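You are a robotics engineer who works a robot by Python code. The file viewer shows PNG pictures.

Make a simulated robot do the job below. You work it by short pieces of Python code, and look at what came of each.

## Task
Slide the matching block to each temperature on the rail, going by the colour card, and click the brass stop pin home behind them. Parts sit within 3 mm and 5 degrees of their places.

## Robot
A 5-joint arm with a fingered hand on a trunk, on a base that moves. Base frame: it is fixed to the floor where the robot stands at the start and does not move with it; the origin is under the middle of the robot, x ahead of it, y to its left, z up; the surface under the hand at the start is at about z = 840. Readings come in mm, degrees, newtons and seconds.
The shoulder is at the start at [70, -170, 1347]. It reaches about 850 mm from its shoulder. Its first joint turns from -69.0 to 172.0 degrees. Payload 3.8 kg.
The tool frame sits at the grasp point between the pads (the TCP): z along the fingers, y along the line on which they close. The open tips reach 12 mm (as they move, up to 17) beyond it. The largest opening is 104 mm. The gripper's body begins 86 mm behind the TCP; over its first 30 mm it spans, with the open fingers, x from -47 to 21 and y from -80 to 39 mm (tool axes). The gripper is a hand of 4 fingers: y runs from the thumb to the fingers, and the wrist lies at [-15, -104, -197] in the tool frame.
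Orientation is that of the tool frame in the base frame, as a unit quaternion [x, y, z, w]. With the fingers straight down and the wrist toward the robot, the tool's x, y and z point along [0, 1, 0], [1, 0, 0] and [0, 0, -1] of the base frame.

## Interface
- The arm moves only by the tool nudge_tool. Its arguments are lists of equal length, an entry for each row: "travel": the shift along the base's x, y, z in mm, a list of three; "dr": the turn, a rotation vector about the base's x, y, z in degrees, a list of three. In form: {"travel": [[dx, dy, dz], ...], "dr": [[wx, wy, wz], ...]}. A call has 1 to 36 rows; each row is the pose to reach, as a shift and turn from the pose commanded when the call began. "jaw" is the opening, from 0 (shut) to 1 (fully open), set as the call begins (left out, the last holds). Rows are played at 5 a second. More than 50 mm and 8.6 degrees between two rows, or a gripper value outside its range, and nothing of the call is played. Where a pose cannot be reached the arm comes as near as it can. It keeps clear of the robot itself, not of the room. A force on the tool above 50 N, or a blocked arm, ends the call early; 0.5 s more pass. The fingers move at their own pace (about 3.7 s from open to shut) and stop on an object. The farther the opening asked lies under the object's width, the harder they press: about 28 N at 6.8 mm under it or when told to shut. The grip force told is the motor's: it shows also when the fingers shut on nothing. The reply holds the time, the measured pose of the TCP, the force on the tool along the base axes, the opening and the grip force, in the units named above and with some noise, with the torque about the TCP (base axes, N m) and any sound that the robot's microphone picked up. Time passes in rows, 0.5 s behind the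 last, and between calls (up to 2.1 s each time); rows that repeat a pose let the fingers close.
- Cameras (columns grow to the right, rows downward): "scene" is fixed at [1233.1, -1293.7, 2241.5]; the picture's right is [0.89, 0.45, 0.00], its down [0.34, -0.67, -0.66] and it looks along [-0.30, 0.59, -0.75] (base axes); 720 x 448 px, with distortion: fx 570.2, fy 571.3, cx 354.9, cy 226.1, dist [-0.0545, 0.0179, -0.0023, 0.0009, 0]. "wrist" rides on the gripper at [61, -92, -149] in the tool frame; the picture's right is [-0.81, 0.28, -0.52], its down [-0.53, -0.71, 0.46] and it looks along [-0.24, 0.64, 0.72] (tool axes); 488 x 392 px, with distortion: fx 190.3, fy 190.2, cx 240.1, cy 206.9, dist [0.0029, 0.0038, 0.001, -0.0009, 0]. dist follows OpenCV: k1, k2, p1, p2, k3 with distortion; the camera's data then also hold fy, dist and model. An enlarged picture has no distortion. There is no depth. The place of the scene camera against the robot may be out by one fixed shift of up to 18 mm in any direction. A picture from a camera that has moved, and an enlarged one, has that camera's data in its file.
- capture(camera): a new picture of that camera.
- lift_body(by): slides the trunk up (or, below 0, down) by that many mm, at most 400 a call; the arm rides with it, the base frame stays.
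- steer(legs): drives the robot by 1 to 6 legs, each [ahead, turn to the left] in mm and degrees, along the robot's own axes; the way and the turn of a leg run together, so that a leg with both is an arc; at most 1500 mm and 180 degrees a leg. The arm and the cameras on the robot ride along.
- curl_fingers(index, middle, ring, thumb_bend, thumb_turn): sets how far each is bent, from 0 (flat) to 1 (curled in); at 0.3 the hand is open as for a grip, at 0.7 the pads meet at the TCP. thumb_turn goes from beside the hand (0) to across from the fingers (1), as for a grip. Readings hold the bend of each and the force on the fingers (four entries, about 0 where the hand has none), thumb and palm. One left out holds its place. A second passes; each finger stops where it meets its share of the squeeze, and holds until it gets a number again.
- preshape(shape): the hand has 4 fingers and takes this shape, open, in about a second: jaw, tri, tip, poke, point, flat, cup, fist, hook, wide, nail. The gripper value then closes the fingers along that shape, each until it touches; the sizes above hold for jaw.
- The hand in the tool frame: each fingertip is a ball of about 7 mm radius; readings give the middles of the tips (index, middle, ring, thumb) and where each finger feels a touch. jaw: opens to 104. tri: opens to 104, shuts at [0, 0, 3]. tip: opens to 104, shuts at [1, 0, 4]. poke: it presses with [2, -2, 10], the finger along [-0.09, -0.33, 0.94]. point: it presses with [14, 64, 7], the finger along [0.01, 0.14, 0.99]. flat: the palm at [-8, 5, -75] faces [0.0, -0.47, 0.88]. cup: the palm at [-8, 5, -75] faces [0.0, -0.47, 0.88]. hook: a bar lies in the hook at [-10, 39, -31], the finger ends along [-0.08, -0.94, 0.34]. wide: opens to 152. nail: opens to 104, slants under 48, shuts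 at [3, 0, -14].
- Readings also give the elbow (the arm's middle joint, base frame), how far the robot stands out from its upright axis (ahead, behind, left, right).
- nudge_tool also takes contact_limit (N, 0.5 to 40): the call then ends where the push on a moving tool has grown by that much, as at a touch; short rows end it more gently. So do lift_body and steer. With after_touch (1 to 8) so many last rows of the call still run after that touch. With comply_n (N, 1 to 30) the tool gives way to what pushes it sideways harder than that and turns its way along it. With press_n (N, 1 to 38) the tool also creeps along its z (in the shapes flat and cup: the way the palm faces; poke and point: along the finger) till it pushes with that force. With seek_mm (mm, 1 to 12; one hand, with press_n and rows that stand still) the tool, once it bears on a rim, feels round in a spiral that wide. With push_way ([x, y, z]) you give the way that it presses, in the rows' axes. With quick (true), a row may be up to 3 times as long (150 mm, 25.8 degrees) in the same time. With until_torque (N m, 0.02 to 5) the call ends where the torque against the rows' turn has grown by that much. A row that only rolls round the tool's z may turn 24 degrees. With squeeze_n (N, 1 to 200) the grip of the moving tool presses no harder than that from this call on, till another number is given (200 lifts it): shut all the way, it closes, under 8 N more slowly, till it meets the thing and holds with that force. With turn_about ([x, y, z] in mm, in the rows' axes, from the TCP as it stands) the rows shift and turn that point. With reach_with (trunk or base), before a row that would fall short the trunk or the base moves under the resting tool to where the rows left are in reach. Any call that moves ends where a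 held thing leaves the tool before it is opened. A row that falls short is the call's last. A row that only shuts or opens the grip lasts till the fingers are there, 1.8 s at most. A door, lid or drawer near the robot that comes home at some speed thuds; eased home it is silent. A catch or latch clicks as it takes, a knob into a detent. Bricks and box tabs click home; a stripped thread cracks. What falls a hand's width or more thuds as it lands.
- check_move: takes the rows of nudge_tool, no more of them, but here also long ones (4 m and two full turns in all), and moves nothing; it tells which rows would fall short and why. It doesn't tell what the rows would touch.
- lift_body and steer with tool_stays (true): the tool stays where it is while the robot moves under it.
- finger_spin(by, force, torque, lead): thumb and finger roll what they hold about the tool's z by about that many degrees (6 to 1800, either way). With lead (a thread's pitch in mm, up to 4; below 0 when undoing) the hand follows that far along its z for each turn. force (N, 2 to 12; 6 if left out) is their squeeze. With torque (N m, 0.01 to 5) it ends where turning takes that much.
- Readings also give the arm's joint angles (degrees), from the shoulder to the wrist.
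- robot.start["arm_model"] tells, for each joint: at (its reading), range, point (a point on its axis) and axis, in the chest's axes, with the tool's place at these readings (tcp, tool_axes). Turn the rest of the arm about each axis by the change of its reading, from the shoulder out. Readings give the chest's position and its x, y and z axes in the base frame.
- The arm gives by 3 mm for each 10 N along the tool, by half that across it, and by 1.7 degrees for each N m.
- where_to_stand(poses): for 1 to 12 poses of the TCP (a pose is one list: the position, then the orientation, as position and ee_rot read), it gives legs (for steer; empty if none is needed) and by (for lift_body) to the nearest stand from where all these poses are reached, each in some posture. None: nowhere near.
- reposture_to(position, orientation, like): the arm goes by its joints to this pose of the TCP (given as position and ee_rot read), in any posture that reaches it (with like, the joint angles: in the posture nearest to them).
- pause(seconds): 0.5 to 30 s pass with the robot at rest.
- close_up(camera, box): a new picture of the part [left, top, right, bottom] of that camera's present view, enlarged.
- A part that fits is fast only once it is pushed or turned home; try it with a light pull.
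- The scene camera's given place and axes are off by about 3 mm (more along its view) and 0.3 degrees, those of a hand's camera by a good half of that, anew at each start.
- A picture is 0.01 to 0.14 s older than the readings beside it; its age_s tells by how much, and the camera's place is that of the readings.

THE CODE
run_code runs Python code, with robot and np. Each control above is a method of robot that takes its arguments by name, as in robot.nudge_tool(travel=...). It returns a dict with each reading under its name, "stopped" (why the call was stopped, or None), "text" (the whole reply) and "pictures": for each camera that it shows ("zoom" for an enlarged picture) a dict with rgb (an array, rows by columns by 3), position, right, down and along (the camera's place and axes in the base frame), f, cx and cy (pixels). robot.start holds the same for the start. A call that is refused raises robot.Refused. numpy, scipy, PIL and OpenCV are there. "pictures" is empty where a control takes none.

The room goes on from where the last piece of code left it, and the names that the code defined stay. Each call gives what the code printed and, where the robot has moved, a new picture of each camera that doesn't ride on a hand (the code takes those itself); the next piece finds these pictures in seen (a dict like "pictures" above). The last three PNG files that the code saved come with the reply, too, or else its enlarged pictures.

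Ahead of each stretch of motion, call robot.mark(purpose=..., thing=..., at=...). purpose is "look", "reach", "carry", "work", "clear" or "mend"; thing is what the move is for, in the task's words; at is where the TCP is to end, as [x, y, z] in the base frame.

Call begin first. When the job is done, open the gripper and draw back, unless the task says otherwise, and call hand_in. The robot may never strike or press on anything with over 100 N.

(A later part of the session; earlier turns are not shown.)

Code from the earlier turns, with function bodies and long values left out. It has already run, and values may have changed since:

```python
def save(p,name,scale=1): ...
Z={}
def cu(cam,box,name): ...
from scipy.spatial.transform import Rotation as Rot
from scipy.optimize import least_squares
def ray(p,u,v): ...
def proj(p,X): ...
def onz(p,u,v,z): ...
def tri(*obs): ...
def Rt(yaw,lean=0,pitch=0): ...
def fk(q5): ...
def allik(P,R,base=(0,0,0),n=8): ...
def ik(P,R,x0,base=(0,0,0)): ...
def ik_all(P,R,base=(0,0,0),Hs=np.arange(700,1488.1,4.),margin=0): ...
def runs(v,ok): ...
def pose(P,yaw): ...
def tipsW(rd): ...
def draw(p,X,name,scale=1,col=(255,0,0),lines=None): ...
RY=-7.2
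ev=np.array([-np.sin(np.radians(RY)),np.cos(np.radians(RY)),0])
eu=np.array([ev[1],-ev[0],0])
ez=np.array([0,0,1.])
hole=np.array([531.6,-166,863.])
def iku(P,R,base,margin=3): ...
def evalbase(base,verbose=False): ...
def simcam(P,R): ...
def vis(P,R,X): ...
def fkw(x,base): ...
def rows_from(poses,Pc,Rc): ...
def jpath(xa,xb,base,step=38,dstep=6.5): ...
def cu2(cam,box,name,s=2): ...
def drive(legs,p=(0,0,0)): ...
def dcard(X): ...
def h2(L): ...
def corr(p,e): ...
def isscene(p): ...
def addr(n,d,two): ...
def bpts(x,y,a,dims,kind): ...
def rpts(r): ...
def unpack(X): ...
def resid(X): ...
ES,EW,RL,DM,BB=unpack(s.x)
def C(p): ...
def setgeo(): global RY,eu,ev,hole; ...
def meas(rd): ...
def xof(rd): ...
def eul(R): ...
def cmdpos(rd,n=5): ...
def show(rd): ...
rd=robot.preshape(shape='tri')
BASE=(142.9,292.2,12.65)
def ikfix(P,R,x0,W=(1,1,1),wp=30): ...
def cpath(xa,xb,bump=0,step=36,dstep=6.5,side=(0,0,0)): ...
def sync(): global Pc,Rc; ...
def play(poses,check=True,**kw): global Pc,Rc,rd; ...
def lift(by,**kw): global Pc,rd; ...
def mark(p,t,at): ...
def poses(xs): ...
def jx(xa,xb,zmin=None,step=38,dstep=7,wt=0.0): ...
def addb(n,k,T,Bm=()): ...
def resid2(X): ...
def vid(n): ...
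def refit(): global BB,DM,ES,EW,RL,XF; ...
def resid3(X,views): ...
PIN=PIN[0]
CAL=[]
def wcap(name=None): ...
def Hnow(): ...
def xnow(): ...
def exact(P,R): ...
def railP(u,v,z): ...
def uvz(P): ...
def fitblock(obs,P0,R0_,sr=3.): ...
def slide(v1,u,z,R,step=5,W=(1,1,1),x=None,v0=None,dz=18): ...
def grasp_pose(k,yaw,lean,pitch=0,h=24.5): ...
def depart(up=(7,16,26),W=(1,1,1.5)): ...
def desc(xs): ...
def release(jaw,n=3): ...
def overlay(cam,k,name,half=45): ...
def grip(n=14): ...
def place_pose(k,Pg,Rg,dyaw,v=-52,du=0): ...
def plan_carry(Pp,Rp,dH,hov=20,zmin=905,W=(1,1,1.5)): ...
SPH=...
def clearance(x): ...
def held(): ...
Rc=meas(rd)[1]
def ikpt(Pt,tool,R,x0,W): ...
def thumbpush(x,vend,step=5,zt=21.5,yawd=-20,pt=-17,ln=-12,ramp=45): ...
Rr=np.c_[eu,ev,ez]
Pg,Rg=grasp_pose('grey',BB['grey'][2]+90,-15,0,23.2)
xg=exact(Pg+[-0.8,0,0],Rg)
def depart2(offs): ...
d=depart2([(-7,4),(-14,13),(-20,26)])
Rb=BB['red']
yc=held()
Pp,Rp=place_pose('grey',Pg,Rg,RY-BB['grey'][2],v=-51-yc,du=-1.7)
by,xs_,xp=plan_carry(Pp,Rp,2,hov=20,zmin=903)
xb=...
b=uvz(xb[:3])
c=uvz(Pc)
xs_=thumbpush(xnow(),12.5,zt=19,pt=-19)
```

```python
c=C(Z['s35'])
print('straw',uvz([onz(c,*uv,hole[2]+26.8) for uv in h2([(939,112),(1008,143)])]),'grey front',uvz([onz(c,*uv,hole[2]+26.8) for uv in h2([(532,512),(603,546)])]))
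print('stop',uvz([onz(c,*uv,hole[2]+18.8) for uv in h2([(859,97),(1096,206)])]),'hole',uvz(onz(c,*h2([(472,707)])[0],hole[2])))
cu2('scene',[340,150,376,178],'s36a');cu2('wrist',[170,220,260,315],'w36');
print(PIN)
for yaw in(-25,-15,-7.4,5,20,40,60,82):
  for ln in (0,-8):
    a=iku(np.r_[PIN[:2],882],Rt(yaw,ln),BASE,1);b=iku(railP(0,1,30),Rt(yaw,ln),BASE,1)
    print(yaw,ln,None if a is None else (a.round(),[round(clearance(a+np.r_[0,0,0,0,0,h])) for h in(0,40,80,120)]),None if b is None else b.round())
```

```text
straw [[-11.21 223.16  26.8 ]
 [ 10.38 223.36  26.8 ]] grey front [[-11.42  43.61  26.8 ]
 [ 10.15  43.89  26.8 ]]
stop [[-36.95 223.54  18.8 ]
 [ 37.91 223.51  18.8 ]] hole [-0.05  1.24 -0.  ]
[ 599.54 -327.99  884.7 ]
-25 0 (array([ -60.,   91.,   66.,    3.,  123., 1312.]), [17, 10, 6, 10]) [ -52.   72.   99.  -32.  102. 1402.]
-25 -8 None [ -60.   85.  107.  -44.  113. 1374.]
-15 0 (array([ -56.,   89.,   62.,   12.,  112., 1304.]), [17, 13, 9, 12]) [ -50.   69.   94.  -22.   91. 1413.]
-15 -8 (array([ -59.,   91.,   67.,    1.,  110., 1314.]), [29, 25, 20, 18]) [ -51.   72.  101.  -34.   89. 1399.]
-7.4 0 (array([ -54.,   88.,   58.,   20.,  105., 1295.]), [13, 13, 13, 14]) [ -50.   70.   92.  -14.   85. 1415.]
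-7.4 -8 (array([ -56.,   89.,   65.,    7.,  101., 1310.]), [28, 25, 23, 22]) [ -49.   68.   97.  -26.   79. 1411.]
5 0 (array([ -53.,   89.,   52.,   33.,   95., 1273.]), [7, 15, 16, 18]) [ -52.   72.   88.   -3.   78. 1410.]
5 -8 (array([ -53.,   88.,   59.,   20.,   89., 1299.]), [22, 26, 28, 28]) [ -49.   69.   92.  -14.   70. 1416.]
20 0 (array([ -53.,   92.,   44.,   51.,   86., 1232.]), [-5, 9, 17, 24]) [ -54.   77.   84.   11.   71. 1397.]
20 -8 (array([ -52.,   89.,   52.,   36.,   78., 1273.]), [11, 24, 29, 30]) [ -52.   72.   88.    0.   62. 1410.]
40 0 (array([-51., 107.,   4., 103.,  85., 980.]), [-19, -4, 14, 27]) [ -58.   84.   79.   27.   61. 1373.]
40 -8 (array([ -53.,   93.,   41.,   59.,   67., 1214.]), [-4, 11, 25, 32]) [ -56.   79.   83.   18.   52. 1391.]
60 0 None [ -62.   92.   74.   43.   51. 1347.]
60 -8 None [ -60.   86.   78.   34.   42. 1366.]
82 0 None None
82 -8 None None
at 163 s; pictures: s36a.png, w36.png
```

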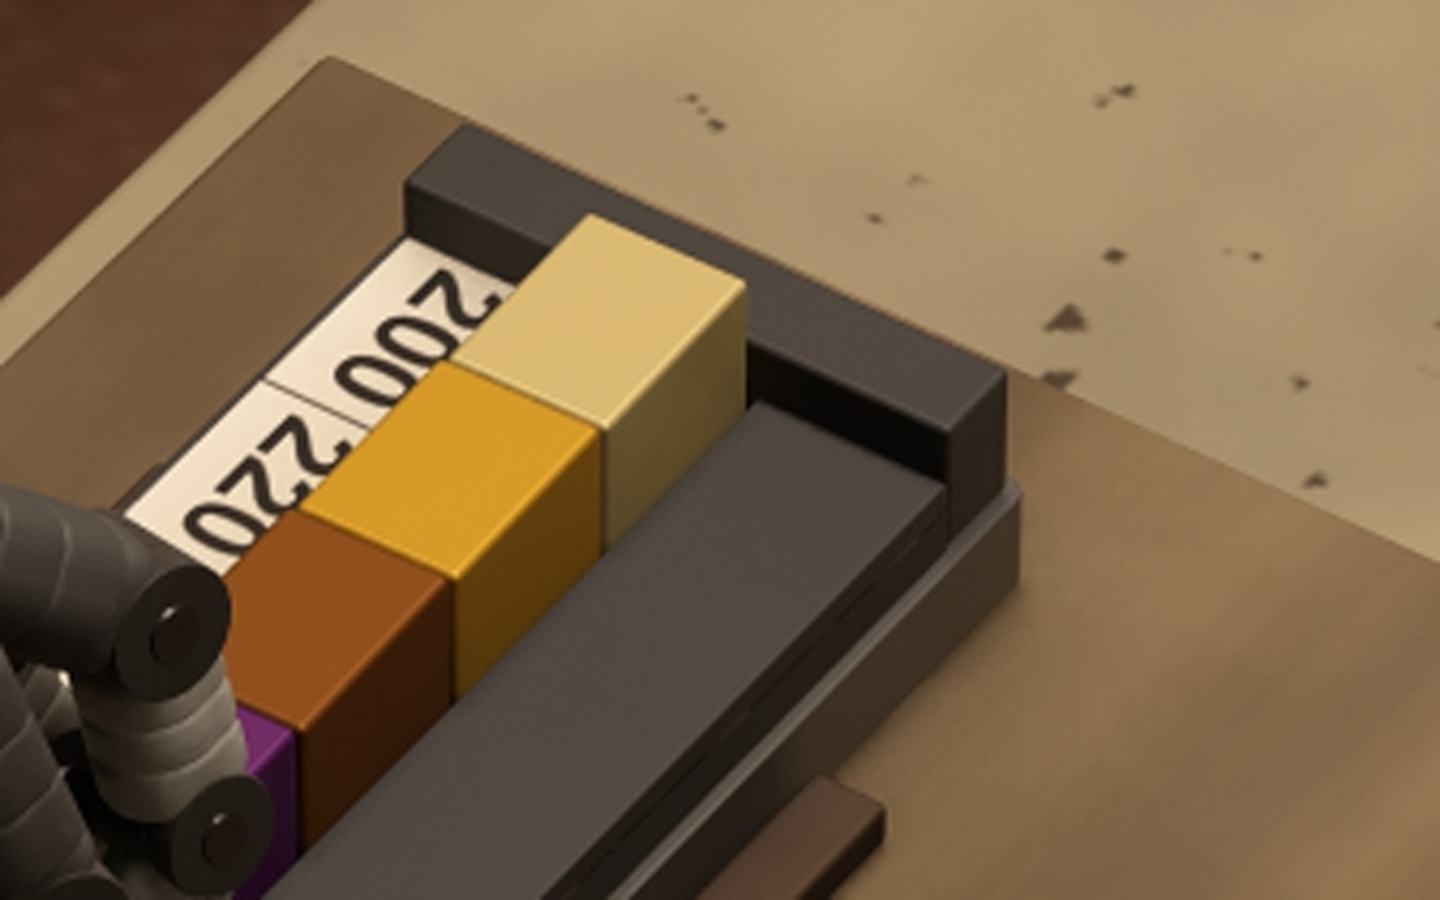

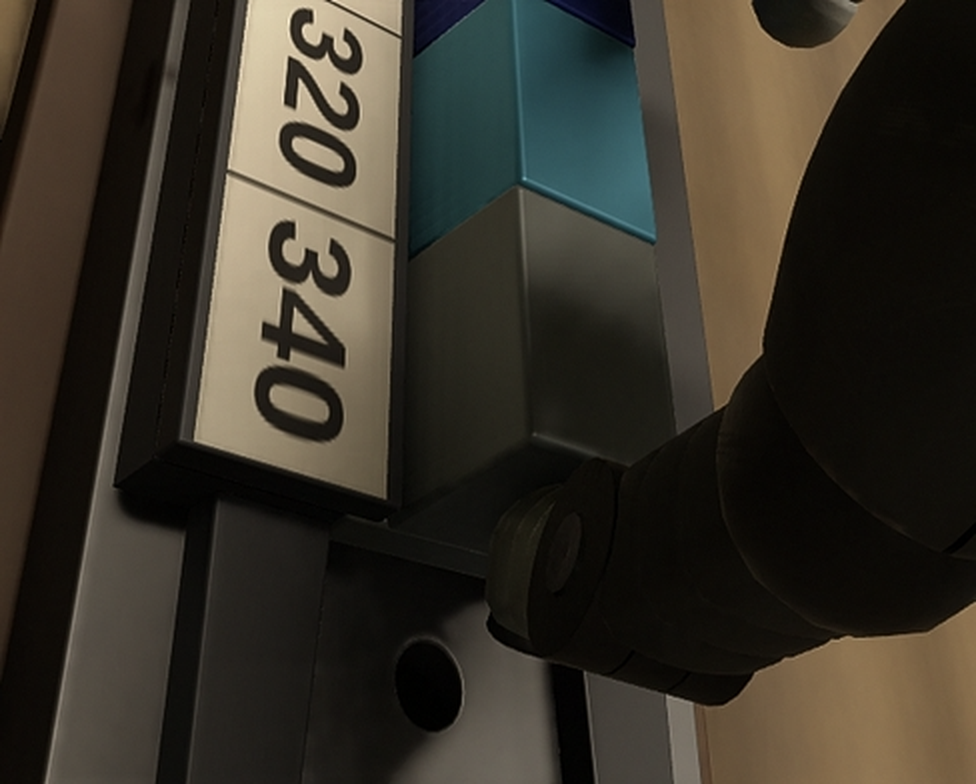

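```python
PIN=tri((C(Z['blocks']),260.5,228),(C(Z['w1p']),*h2([(484,248)])[0]),(C(Z['w3a']),*h2([(264.5,587)])[0]),(C(Z['w4a']),*h2([(393,704)])[0]))[0];print(PIN)
c=C(Z['s18']);dv=np.r_[c['position'][:2]-PIN[:2],0];dv/=np.linalg.norm(dv)
print('head bottom front rim px',[(z,((proj(c,np.r_[PIN[:2],z]+dv*10.8)[0]+.5)*2-.5).round()) for z in(863,864,865,866,867)],'seen 789; top',(proj(c,PIN)+.5)*2-.5,'dia',131/2/c['f']*((PIN-c['position'])@c['along']))
Rg=Rt(-10,-4,0);Pg=np.r_[PIN[:2],PIN[2]-1.8]+Rg@[0,1.5,0]-np.r_[(Rg@[0,0,3.5])[:2],0];xg=exact(Pg+[-1.0,0.3,0],Rg);print(xg,clearance(xg),Hnow())
d=depart2([(-9,4),(-17,12),(-26,23)]);xs_=d+jx(d[-1],xg,zmin=912,step=30);desc(xs_)
assert min(clearance(x) for x in xs_)>12 and Hnow()-xg[5]>19
low=[min((fkw(x,BASE)[0]+SPH[:,:3]@fkw(x,BASE)[1].T)[:,2]-SPH[:,3]) for x in xs_];print(np.round(low))
assert min(low[3:])>891
mark('reach','brass stop pin',Pg)
play(poses(xs_),jaw=0.32);print(rd['fingertips'])
cu2('wrist',[170,200,300,310],'w37');cu2('scene',[280,185,360,260],'s37');wcap('w37f');
```

```text
[ 598.66 -327.27  886.54]
head bottom front rim px [(863, array([983., 797.])), (864, array([983., 793.])), (865, array([982., 789.])), (866, array([982., 785.])), (867, array([982., 781.]))] seen 789; top [[970.69 647.29]] dia 20.280732822412492
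[ -55.87   88.94   62.75   10.81  105.18 1309.36] 22.75131708881313 1330.4
[([7.0, 39.0, 38.0], [66.0, -10.0, -19.0], 128), ([7.0, 31.0, 46.0], [67.0, -9.0, -20.0], 122), ([7.0, 22.0, 57.0], [68.0, -9.0, -21.0], 116), ([15.0, 15.0, 57.0], [66.0, -8.0, -19.0], 114), ([24.0, 6.0, 57.0], [63.0, -7.0, -17.0], 111), ([35.0, -4.0, 57.0], [59.0, -5.0, -14.0], 108), ([46.0, -16.0, 57.0], [55.0, -4.0, -12.0], 106), ([57.0, -28.0, 57.0], [50.0, -4.0, -9.0], 99), ([67.0, -41.0, 57.0], [45.0, -3.0, -7.0], 92), ([77.0, -54.0, 57.0], [39.0, -3.0, -5.0], 84), ([84.0, -68.0, 57.0], [33.0, -3.0, -3.0], 76), ([90.0, -81.0, 56.0], [26.0, -3.0, -2.0], 68), ([95.0, -94.0, 55.0], [20.0, -3.0, -1.0], 60), ([97.0, -106.0, 53.0], [14.0, -3.0, 0.0], 53), ([98.0, -118.0, 50.0], [8.0, -4.0, 0.0], 47), ([97.0, -129.0, 48.0], [2.0, -4.0, 0.0], 42), ([95.0, -138.0, 45.0], [-3.0, -4.0, 0.0], 35), ([93.0, -146.0, 42.0], [-7.0, -4.0, 0.0], 27), ([90.0, -152.0, 40.0], [-10.0, -4.0, 0.0], 21)]
[883. 891. 902. 902. 903. 904. 905. 906. 908. 909. 909. 909. 908. 906. 904. 901. 898. 895. 893.]
t 167.2 P [ 600.8 -326.8  906.7] rail uvz [  91.58 -151.65   40.85] eul [-9.9  -3.52  0.26] H 1329.9 F [0.7, -0.7, 0.5] gap 32.4 grip 0.2 ff [0.0, 0.0, 0.1, 0.0, 0.0, 0.0] stopped None {}
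   err [1.62 0.19 0.92] [0.52 0.18 0.09]
[[9.9, 23.7, 3.9], [-8.8, 23.5, 4.0], [-24.5, -6.9, -54.7], [0.5, -24.5, 3.0]]
at 167 s; pictures: scene, w37.png, s37.png, w37f.png
```

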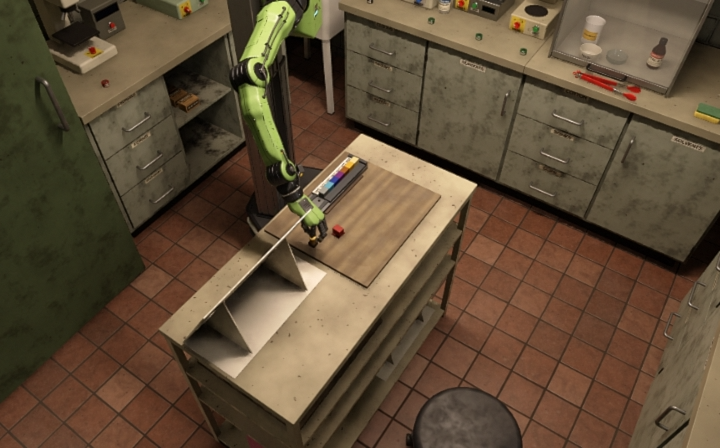

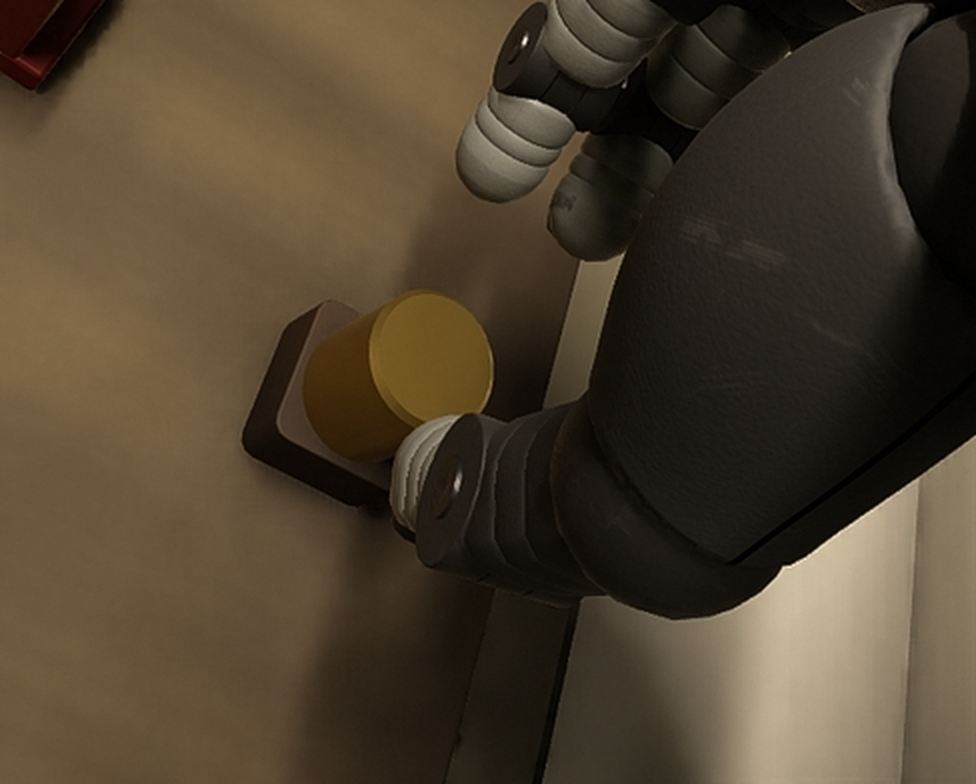

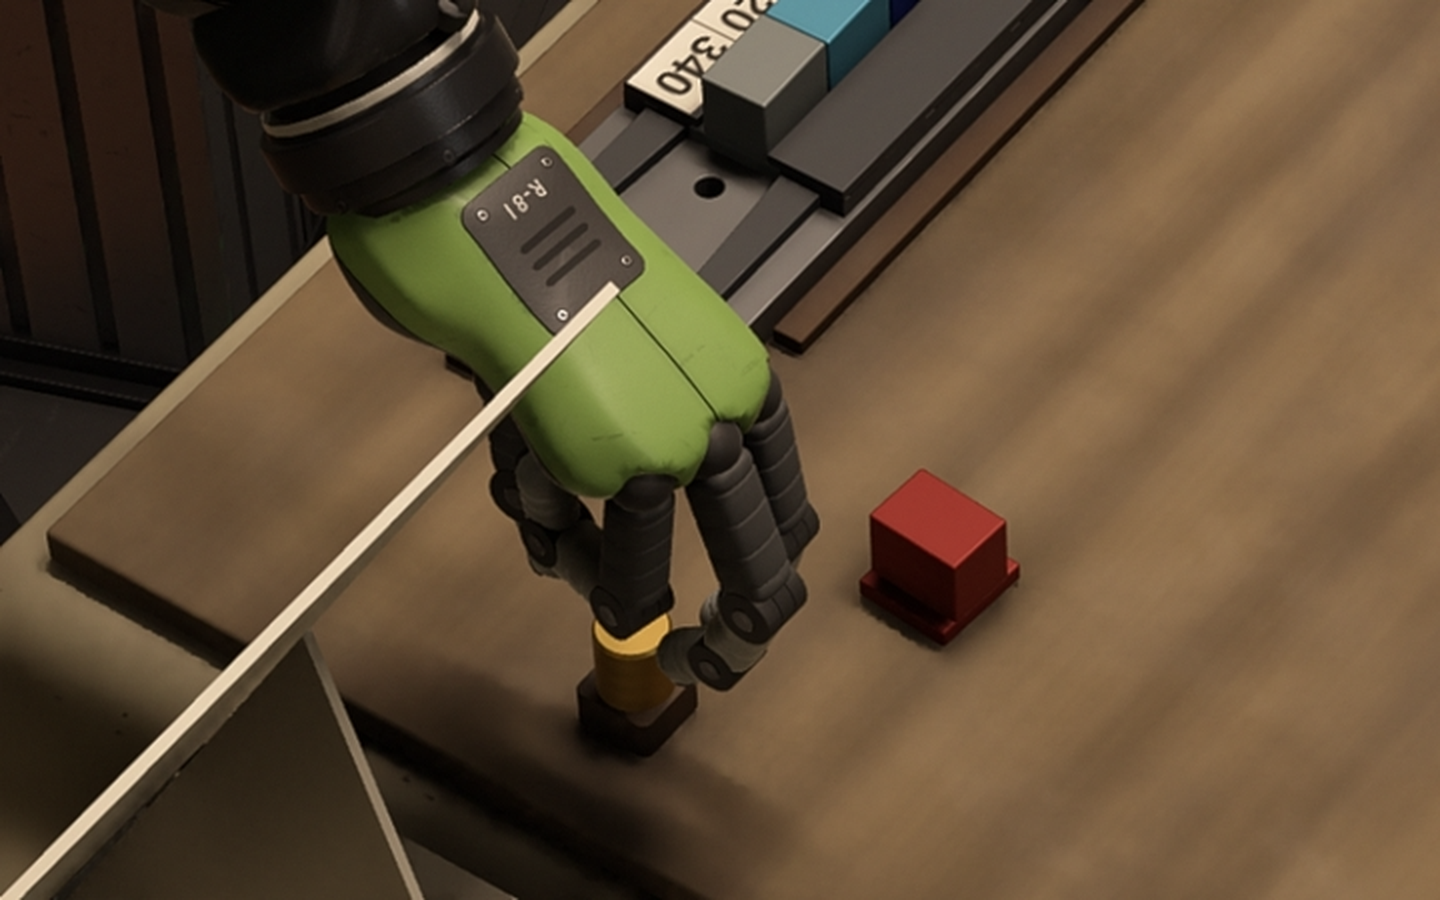

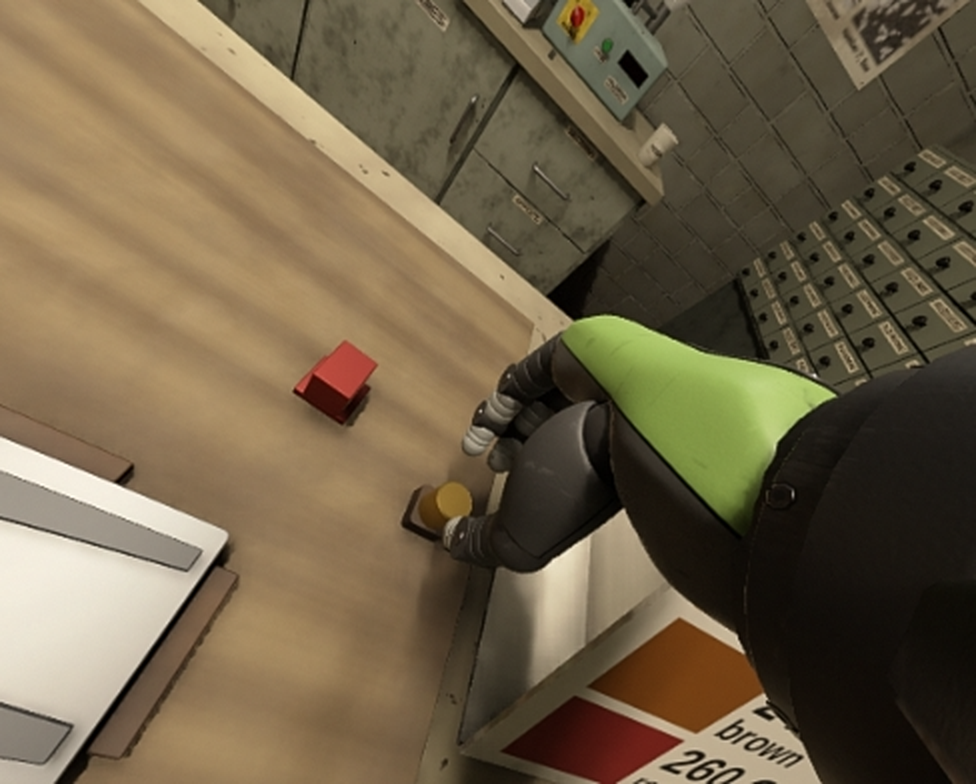

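```python
X=onz(C(Z['w37']),*h2([(435,357)])[0],PIN[2]);P,R=meas(rd);t=Rt(-10).T@(X-P);print(X,t,np.array(CAL).mean(0),CAL[-1])
assert abs(t[0])<2 and -4.5<t[1]<1
lift(Pg[2]-0.7-Pc[2],contact_limit=5)
assert not rd['stopped']
grip(12)
cu2('wrist',[170,200,300,310],'w38');cu2('scene',[290,210,345,255],'s38');
```

```text
[ 597.89 -326.6   886.54] [-0.31 -2.9  20.16] [  61.04  -90.69 -149.03] [  60.32  -92.06 -148.06]
t 169.1 P [ 600.4 -328.   884.2] rail uvz [  91.34 -152.89   18.35] eul [-9.73 -3.52  0.27] H 1307.8 F [0.1, 0.2, 0.2] gap 32.4 grip 0.1 ff [0.0, 0.0, 0.0, 0.1, 0.1, 0.0] stopped None {}
   err [ 1.22 -1.01  0.16]
t 170.8 P [ 600.3 -327.8  884.1] rail uvz [  91.22 -152.71   18.25] eul [-9.73 -3.52  0.27] H 1307.9 F [0.7, -0.2, -0.2] gap 11.9 grip 12.4 ff [5.7, 5.1, 0.0, 0.0, 11.4, 0.1] stopped None {'mean force': [-0.05, 0.03, 0.15], 'touch': [[6.1, 6.6, 4.0], [-6.9, 6.8, 3.9], None, [-0.1, -11.9, 3.1]]}
   err [ 1.12 -0.81  0.06] [0.52 0.18 0.25]
[[8.6, 11.2, 4.5], [-9.0, 10.7, 3.3], [-25.8, -6.3, -60.1], [-0.3, -16.1, 3.1]]
at 171 s; pictures: scene, w38.png, s38.png
```

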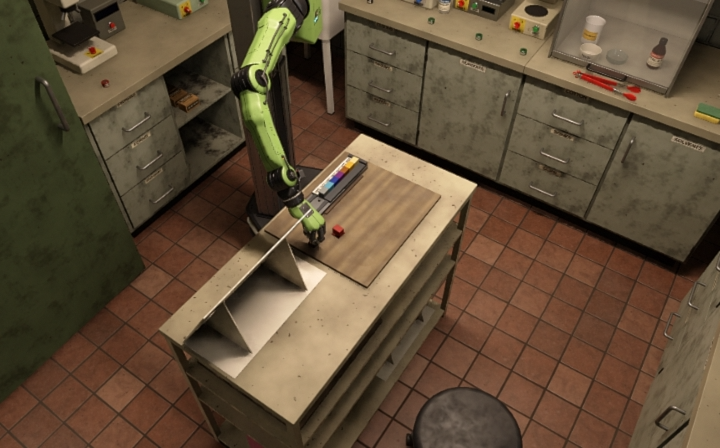

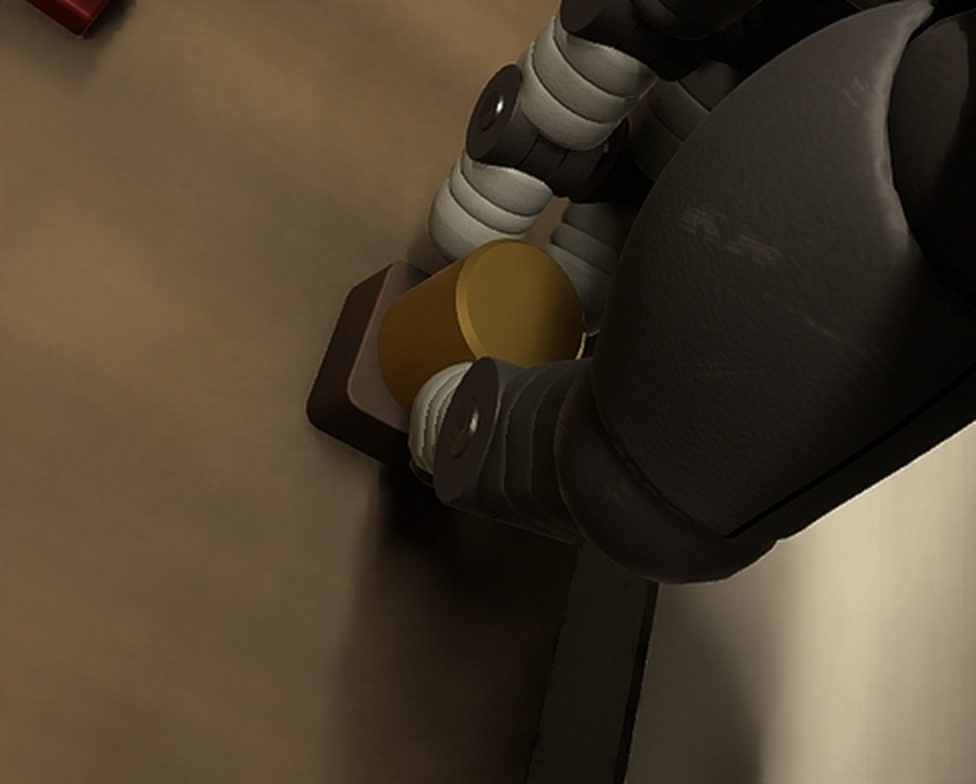

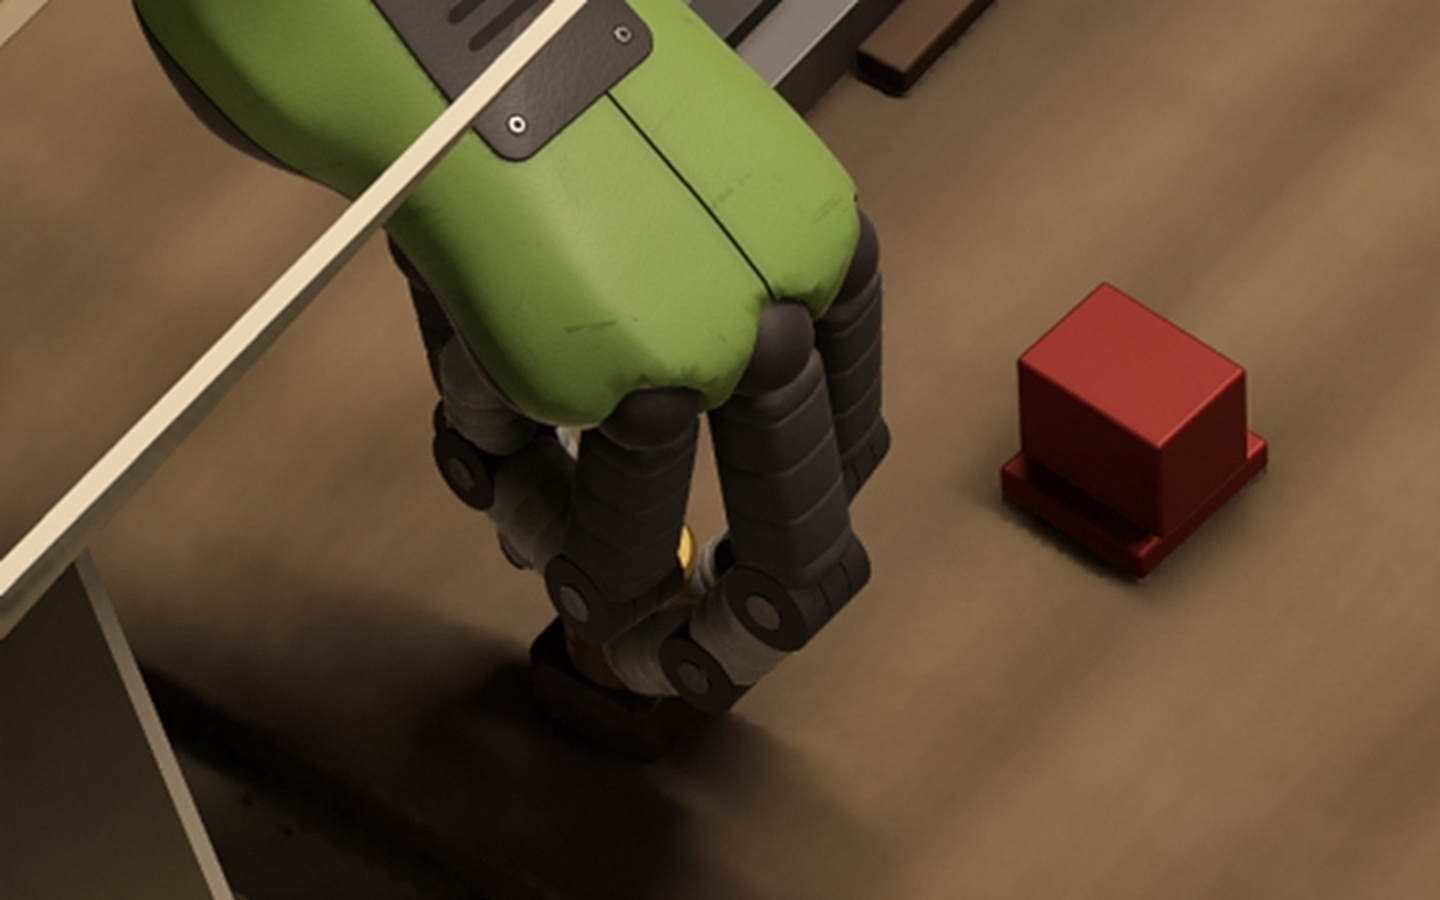

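```python
HOLE=railP(0,1.2,0)
Pg,Rg=Pc.copy(),Rc.copy();Xp=np.array([598.3,-327.2,864.7])
Rz=Rot.from_euler('z',RY-20+10,degrees=True).as_matrix()
Pp=HOLE+Rz@(Pg+[1.1,-.6,0]-Xp)-[0.9,-0.5,0];Rp=Rz@Rg
by,xs_,xp=plan_carry(Pp,Rp,0,hov=28,zmin=905)
cl=[round(clearance(xnow()+np.r_[0,0,0,0,0,h])) for h in np.linspace(0,by,6)];print(cl);assert min(cl)>10 and by>30
mark('carry','brass stop pin',Pp)
lift(by);assert rd['finger forces'][4]>8 and rd['finger_gap']>8
play(poses(xs_));print(rd['fingertips'])
cu2('wrist',[180,210,270,285],'w39');cu2('scene',[295,180,340,216],'s39');
```

```text
exact [ -57.69   81.13  104.4   -40.18  112.43 1370.69]
[ -57.69   81.13  104.4   -40.18  112.43 1370.69] [-27.41  -4.     0.  ] 166.2891424288516
lift 90.02782381874545
[([85.0, -138.0, 96.0], [-12.0, -4.0, -0.0], 30), ([75.0, -117.0, 81.0], [-14.0, -4.0, -0.0], 51), ([62.0, -91.0, 66.0], [-17.0, -4.0, -0.0], 76), ([46.0, -63.0, 55.0], [-20.0, -4.0, -0.0], 103), ([29.0, -37.0, 49.0], [-23.0, -4.0, -0.0], 129), ([13.0, -14.0, 47.0], [-26.0, -4.0, -0.0], 152), ([1.0, 1.0, 47.0], [-27.0, -4.0, 0.0], 168)]
[23, 21, 20, 20, 18, 17]
t 172.4 P [ 600.4 -327.7  974.8] rail uvz [  91.3  -152.59  108.95] eul [-9.73 -3.52  0.27] H 1397.2 F [0.1, 0.3, -0.3] gap 11.5 grip 12.1 ff [5.6, 5.1, 0.0, 0.0, 11.4, 0.0] stopped None {'touch': [[5.3, 7.1, 5.0], [-7.2, 6.7, 4.1], None, [0.4, -11.7, 3.4]]}
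   err [ 1.22 -0.71  0.73]
t 174.3 P [ 532.7 -162.4  912.8] rail uvz [ 2.84  2.59 46.95] eul [-27.16  -3.63   0.21] H 1397.6 F [1.0, -0.2, -0.7] gap 12.7 grip 12.0 ff [6.0, 5.9, 0.0, 0.0, 11.9, 0.1] stopped None {'touch': [[5.6, 6.8, 4.3], [-7.2, 7.4, 4.0], None, [-1.2, -12.0, 2.5]]}
   err [ 2.12  1.48 -0.39] [0.42 0.02 0.24]
[[8.1, 10.9, 3.5], [-9.0, 10.7, 3.3], [-24.0, -4.5, -66.4], [-1.0, -17.7, 3.3]]
at 174 s; pictures: scene, w39.png, s39.png
```

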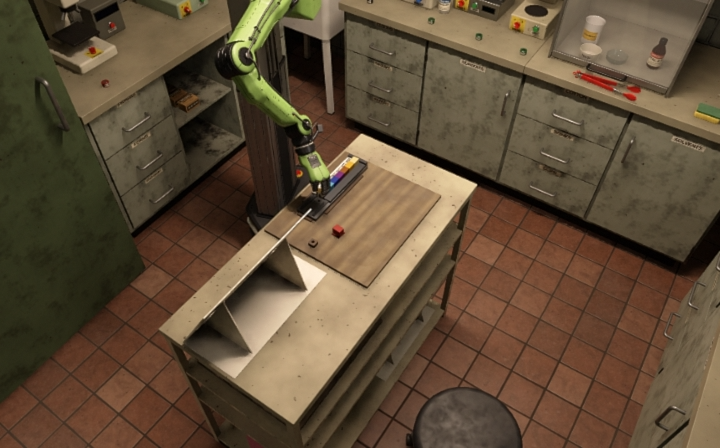

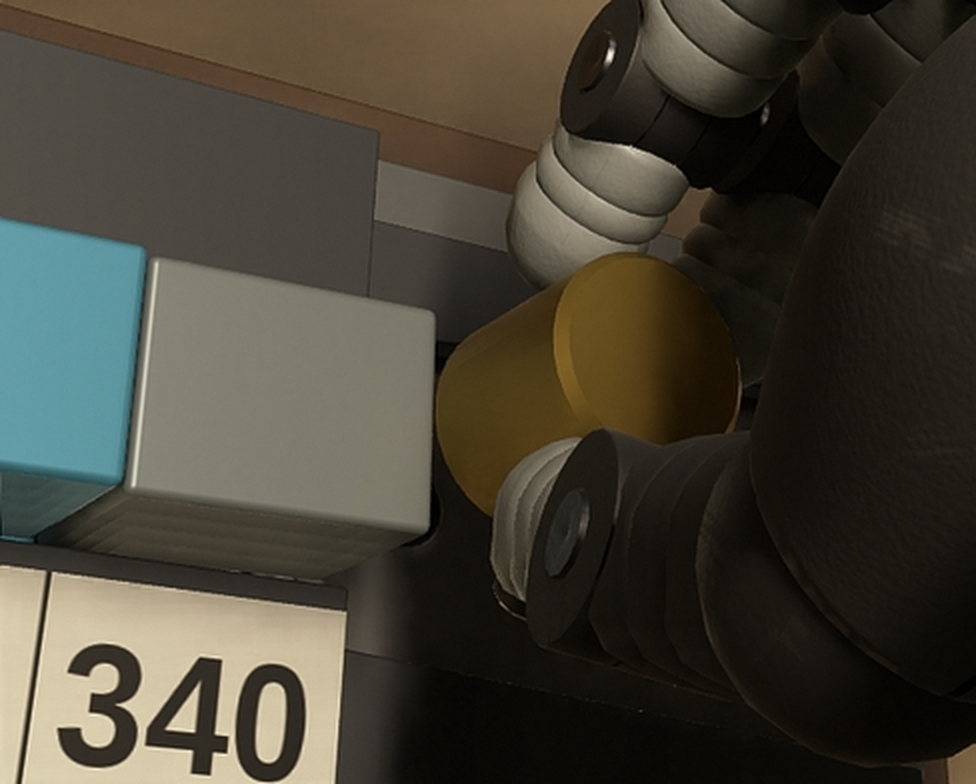

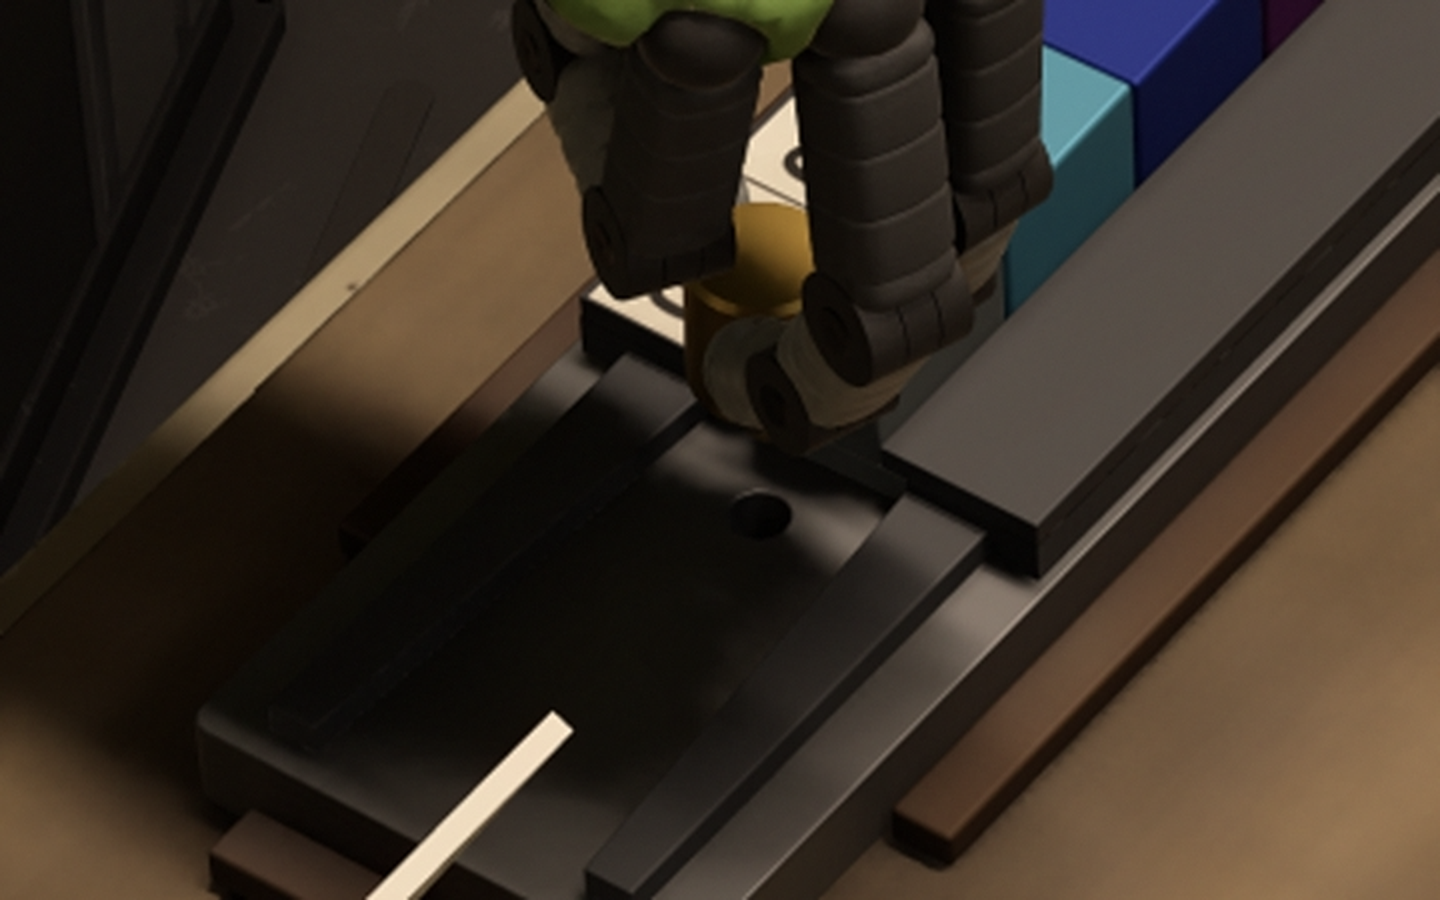

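```python
cw=C(Z['w39']);cs=C(Z['s39'])
print('grey',uvz([onz(cw,*uv,hole[2]+26.8) for uv in h2([(150,257),(435,310),(430,532),(128,488)])]))
print('lips (37.5,12.3) (-12.2,12.3)',uvz([onz(cw,*uv,hole[2]+10.4) for uv in h2([(379,131),(348,589)])]))
print('hole scene',uvz(onz(cs,*h2([(760,513)])[0],hole[2])))
def fitpin(obs,z0,sil=None,sz=0.7):
    def res(x):
        B0=railP(*x[:3]);a=ez+eu*np.radians(x[3])+ev*np.radians(x[4]);a/=np.linalg.norm(a);o=[]
        for n,h,r,L in obs:
            c=C(Z[n])
            for uv in h2(L):
                oo,d=ray(c,*uv);cc=B0+a*h;X=oo+d*((cc-oo)@a)/(d@a);o.append((np.linalg.norm(X-cc)-r)/(0.35 if isscene(c) else .2))
        for n,uv in (sil or []):
            oo,d=ray(C(Z[n]),*h2([uv])[0]);nn=np.cross(d,a);nn/=np.linalg.norm(nn);o.append((abs((oo-B0)@nn)-10)/.3)
        return np.r_[o,(x[2]-z0)/sz,x[3:]/3]
    s=least_squares(res,[0,1.2,z0,0,0]);x=s.x;print('head bottom uvz',x[:3],'tilt',x[3:],'tip uv',x[:2]-11*np.radians(x[3:]),'res',np.abs(s.fun).max().round(1));return x
wobs=[('w39',21,10,[(628,252),(553,330),(741,385),(690,280),(575,408)]),('w39',0.3,10,[(436,400),(450,355),(445,455),(478,505)])]
fitpin(wobs,28);fitpin(wobs+[('s39',22,9.2,[(765,203),(765,312)])],28,[('s39',(686,300)),('s39',(686,370))]);print(uvz(Pc))
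```

```text
grey [[  9.56  42.11  26.8 ]
 [ 10.54  12.77  26.8 ]
 [-10.97  12.06  26.8 ]
 [-11.34  41.4   26.8 ]]
lips (37.5,12.3) (-12.2,12.3) [[ 36.5   12.23  10.4 ]
 [-13.07  12.06  10.4 ]]
hole scene [-0.29  1.79 -0.  ]
head bottom uvz [ 0.09  3.48 28.95] tilt [ 2.1  -0.68] tip uv [-0.32  3.61] res 1.9
head bottom uvz [ 0.69  2.65 27.32] tilt [ 2.88 -1.12] tip uv [0.14 2.87] res 3.5
[ 0.93  0.85 47.34]
at 174 s; pictures: none, as the robot has not moved
```

```python
tipT=Rc.T@(railP(-0.1,3.2,17.3)-Pc)
dR=Rot.from_rotvec(-2.0*ev-0.6*eu,degrees=True).as_matrix();print('check tilt',uvz(hole+dR@(ez+eu*np.radians(2.3)-ev*np.radians(.8))*57.3))
R1=dR@Rc;P1=railP(-0.6,1.4,17.3)-R1@tipT
x0_=xnow();x1,e=ik(P1,R1,x0_,BASE);drop=x1[5]-x0_[5];print(x0_,x1,e,drop,Hnow())
xa=ikfix(Pc-ev*1.8-eu*.5,Rc,x0_);x1[5]=x0_[5]
f=min(1,13/drop);xs_=[xa]+[xa+(x1-xa)*f*s for s in(.3,.7,1)]
print([(uvz(p+r@tipT).round(1).tolist(),eul(r).round(1).tolist()) for p,r in poses(xs_)])
assert 0<drop<25
play(poses(xs_),contact_limit=5)
cu2('wrist',[180,210,270,285],'w40');cu2('scene',[295,180,340,216],'s40');
```

```text
check tilt [ 0.3  -0.2  57.35]
[ -57.69   81.13  104.4   -40.18  112.43 1398.69] [ -48.     67.44  100.94  -39.88   96.19 1420.81] 1.593402512587929e-13 22.115430525552938 1398.4
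[([-0.7, 1.3, 17.3], [-27.5, -4.2, 0.1]), ([-0.4, -0.8, 14.7], [-27.6, -4.2, -0.4]), ([-0.2, -2.3, 10.2], [-27.7, -4.2, -1.0]), ([-0.3, -2.4, 6.3], [-27.7, -4.1, -1.4])]
t 175.6 P [ 530.9 -170.1  901.9] rail uvz [ 2.05 -5.28 36.05] eul [-27.56  -3.8   -1.18] H 1397.4 F [0.4, -0.2, -1.5] gap 12.8 grip 11.9 ff [5.7, 5.5, 0.1, 0.0, 11.5, 0.1] stopped None {'touch': [[6.3, 7.0, 4.1], [-6.5, 5.6, 4.3], None, [-0.5, -12.1, 3.2]]}
   err [ 1.85 -1.13 -0.34] [0.39 0.07 0.09]
at 176 s; pictures: scene, w40.png, s40.png
```

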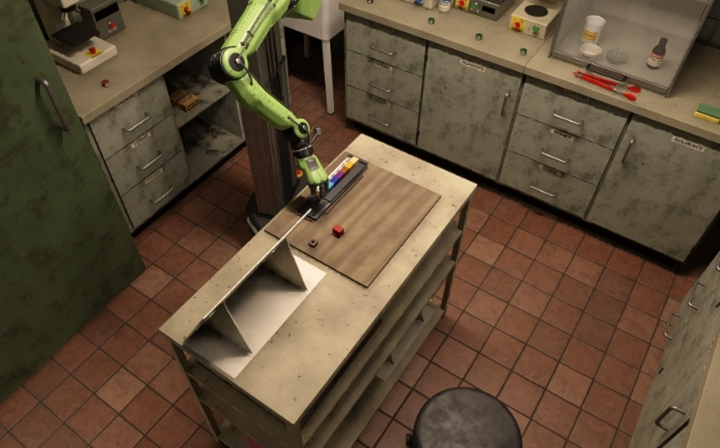

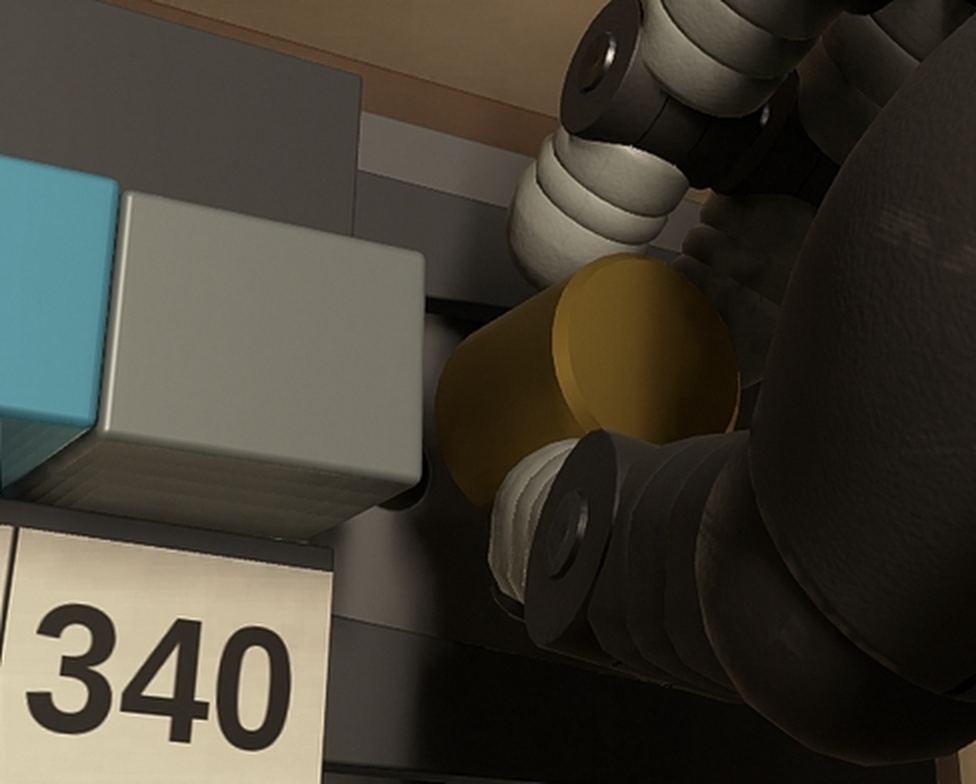

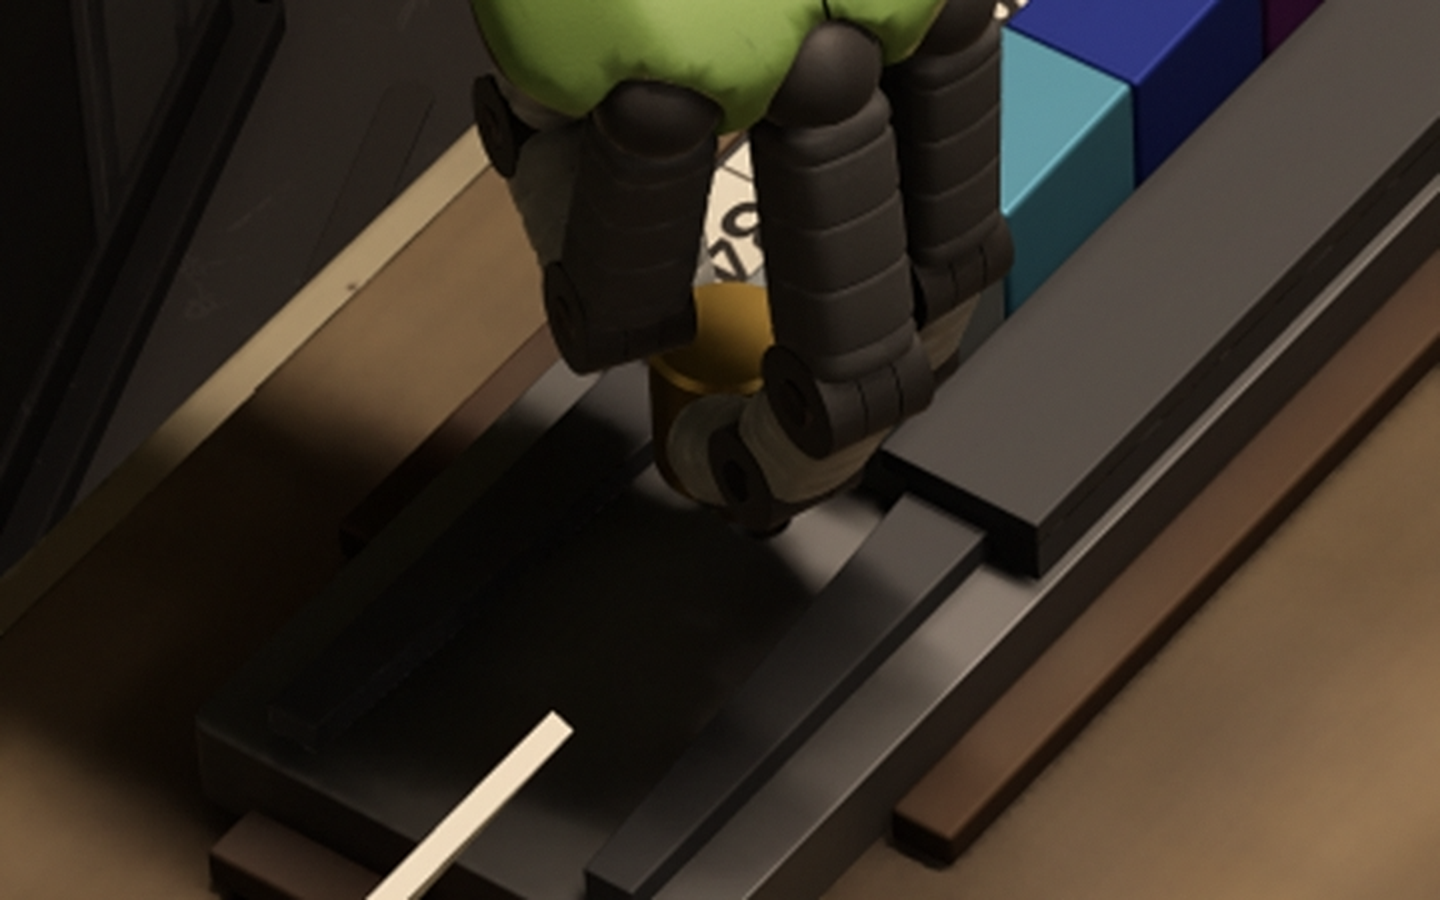

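```python
cw=C(Z['w40']);cs=C(Z['s40'])
print('grey',uvz([onz(cw,*uv,hole[2]+27.5) for uv in h2([(122,191),(425,254),(422,484),(98,430)])]))
print('lips (37.5,12.3) (-12.2,12.3)',uvz([onz(cw,*uv,hole[2]+10.4) for uv in h2([(362,76),(333,548)])]))
print('hole rim',uvz([onz(cw,*uv,hole[2]) for uv in h2([(429,470),(422,492),(397,510)])]))
wobs=[('w40',21,10,[(626,253),(551,330),(740,385),(689,281),(574,409)]),('w40',0.3,10,[(435,400),(449,355),(444,455),(477,505)])]
fitpin(wobs,17.3);fitpin(wobs+[('s40',22,9.2,[(729,283),(729,389)])],17.3,[('s40',(649,370)),('s40',(652,440))]);print(uvz(Pc))
print('cam move',uvz(cw['position'])-uvz(C(Z['w39'])['position']),'cam-TCP', Rc.T@(Z['w40']['position']-Pc))
```

```text
grey [[ 10.23  43.35  27.5 ]
 [ 11.04  14.02  27.5 ]
 [-10.34  13.42  27.5 ]
 [-10.48  42.85  27.5 ]]
lips (37.5,12.3) (-12.2,12.3) [[ 37.55  13.13  10.4 ]
 [-11.95  13.18  10.4 ]]
hole rim [[ 0.52 -2.34  0.  ]
 [-1.88 -1.61  0.  ]
 [-4.14  1.18  0.  ]]
head bottom uvz [ 0.18 -2.54 18.27] tilt [ 0.74 -0.03] tip uv [ 0.04 -2.53] res 2.2
head bottom uvz [ 0.31 -3.4  16.99] tilt [ 1.89 -0.21] tip uv [-0.05 -3.36] res 2.9
[ 0.07 -4.39 36.39]
cam move [ -3.4   -4.16 -12.82] cam-TCP [  61.08  -88.04 -148.96]
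at 176 s; pictures: none, as the robot has not moved
```

```python
x=xnow();xs_=[]
for s in(.5,1):
    x=ikpt(Pc+Rc@tipT+ev*4.6*s-ez*2*s,tipT,Rc,x,(1,1,1));xs_.append(x)
print([(uvz(p+r@tipT).round(1).tolist(),eul(r).round(1).tolist()) for p,r in poses(xs_)])
assert np.abs(eul(poses(xs_)[-1][1])-eul(Rc)).max()<1.8
play(poses(xs_),contact_limit=5)
cu2('wrist',[180,210,270,285],'w41');cu2('scene',[295,180,340,216],'s41');
```

```text
[([-0.3, -0.1, 5.3], [-27.6, -4.0, -1.6]), ([-0.3, 2.2, 4.3], [-27.6, -4.0, -1.7])]
t 176.4 P [ 530.4 -164.9  900.3] rail uvz [ 0.88 -0.19 34.45] eul [-27.58  -4.    -1.73] H 1397.4 F [0.6, -0.2, -2.0] gap 12.3 grip 12.1 ff [6.2, 5.3, 0.1, 0.0, 11.8, 0.1] stopped None {'touch': [[6.0, 6.9, 4.2], [-7.5, 5.4, 3.8], None, [-0.2, -12.1, 3.2]]}
   err [ 0.92 -0.5   0.06] [-0.03 -0.01  0.02]
at 176 s; pictures: scene, w41.png, s41.png
```

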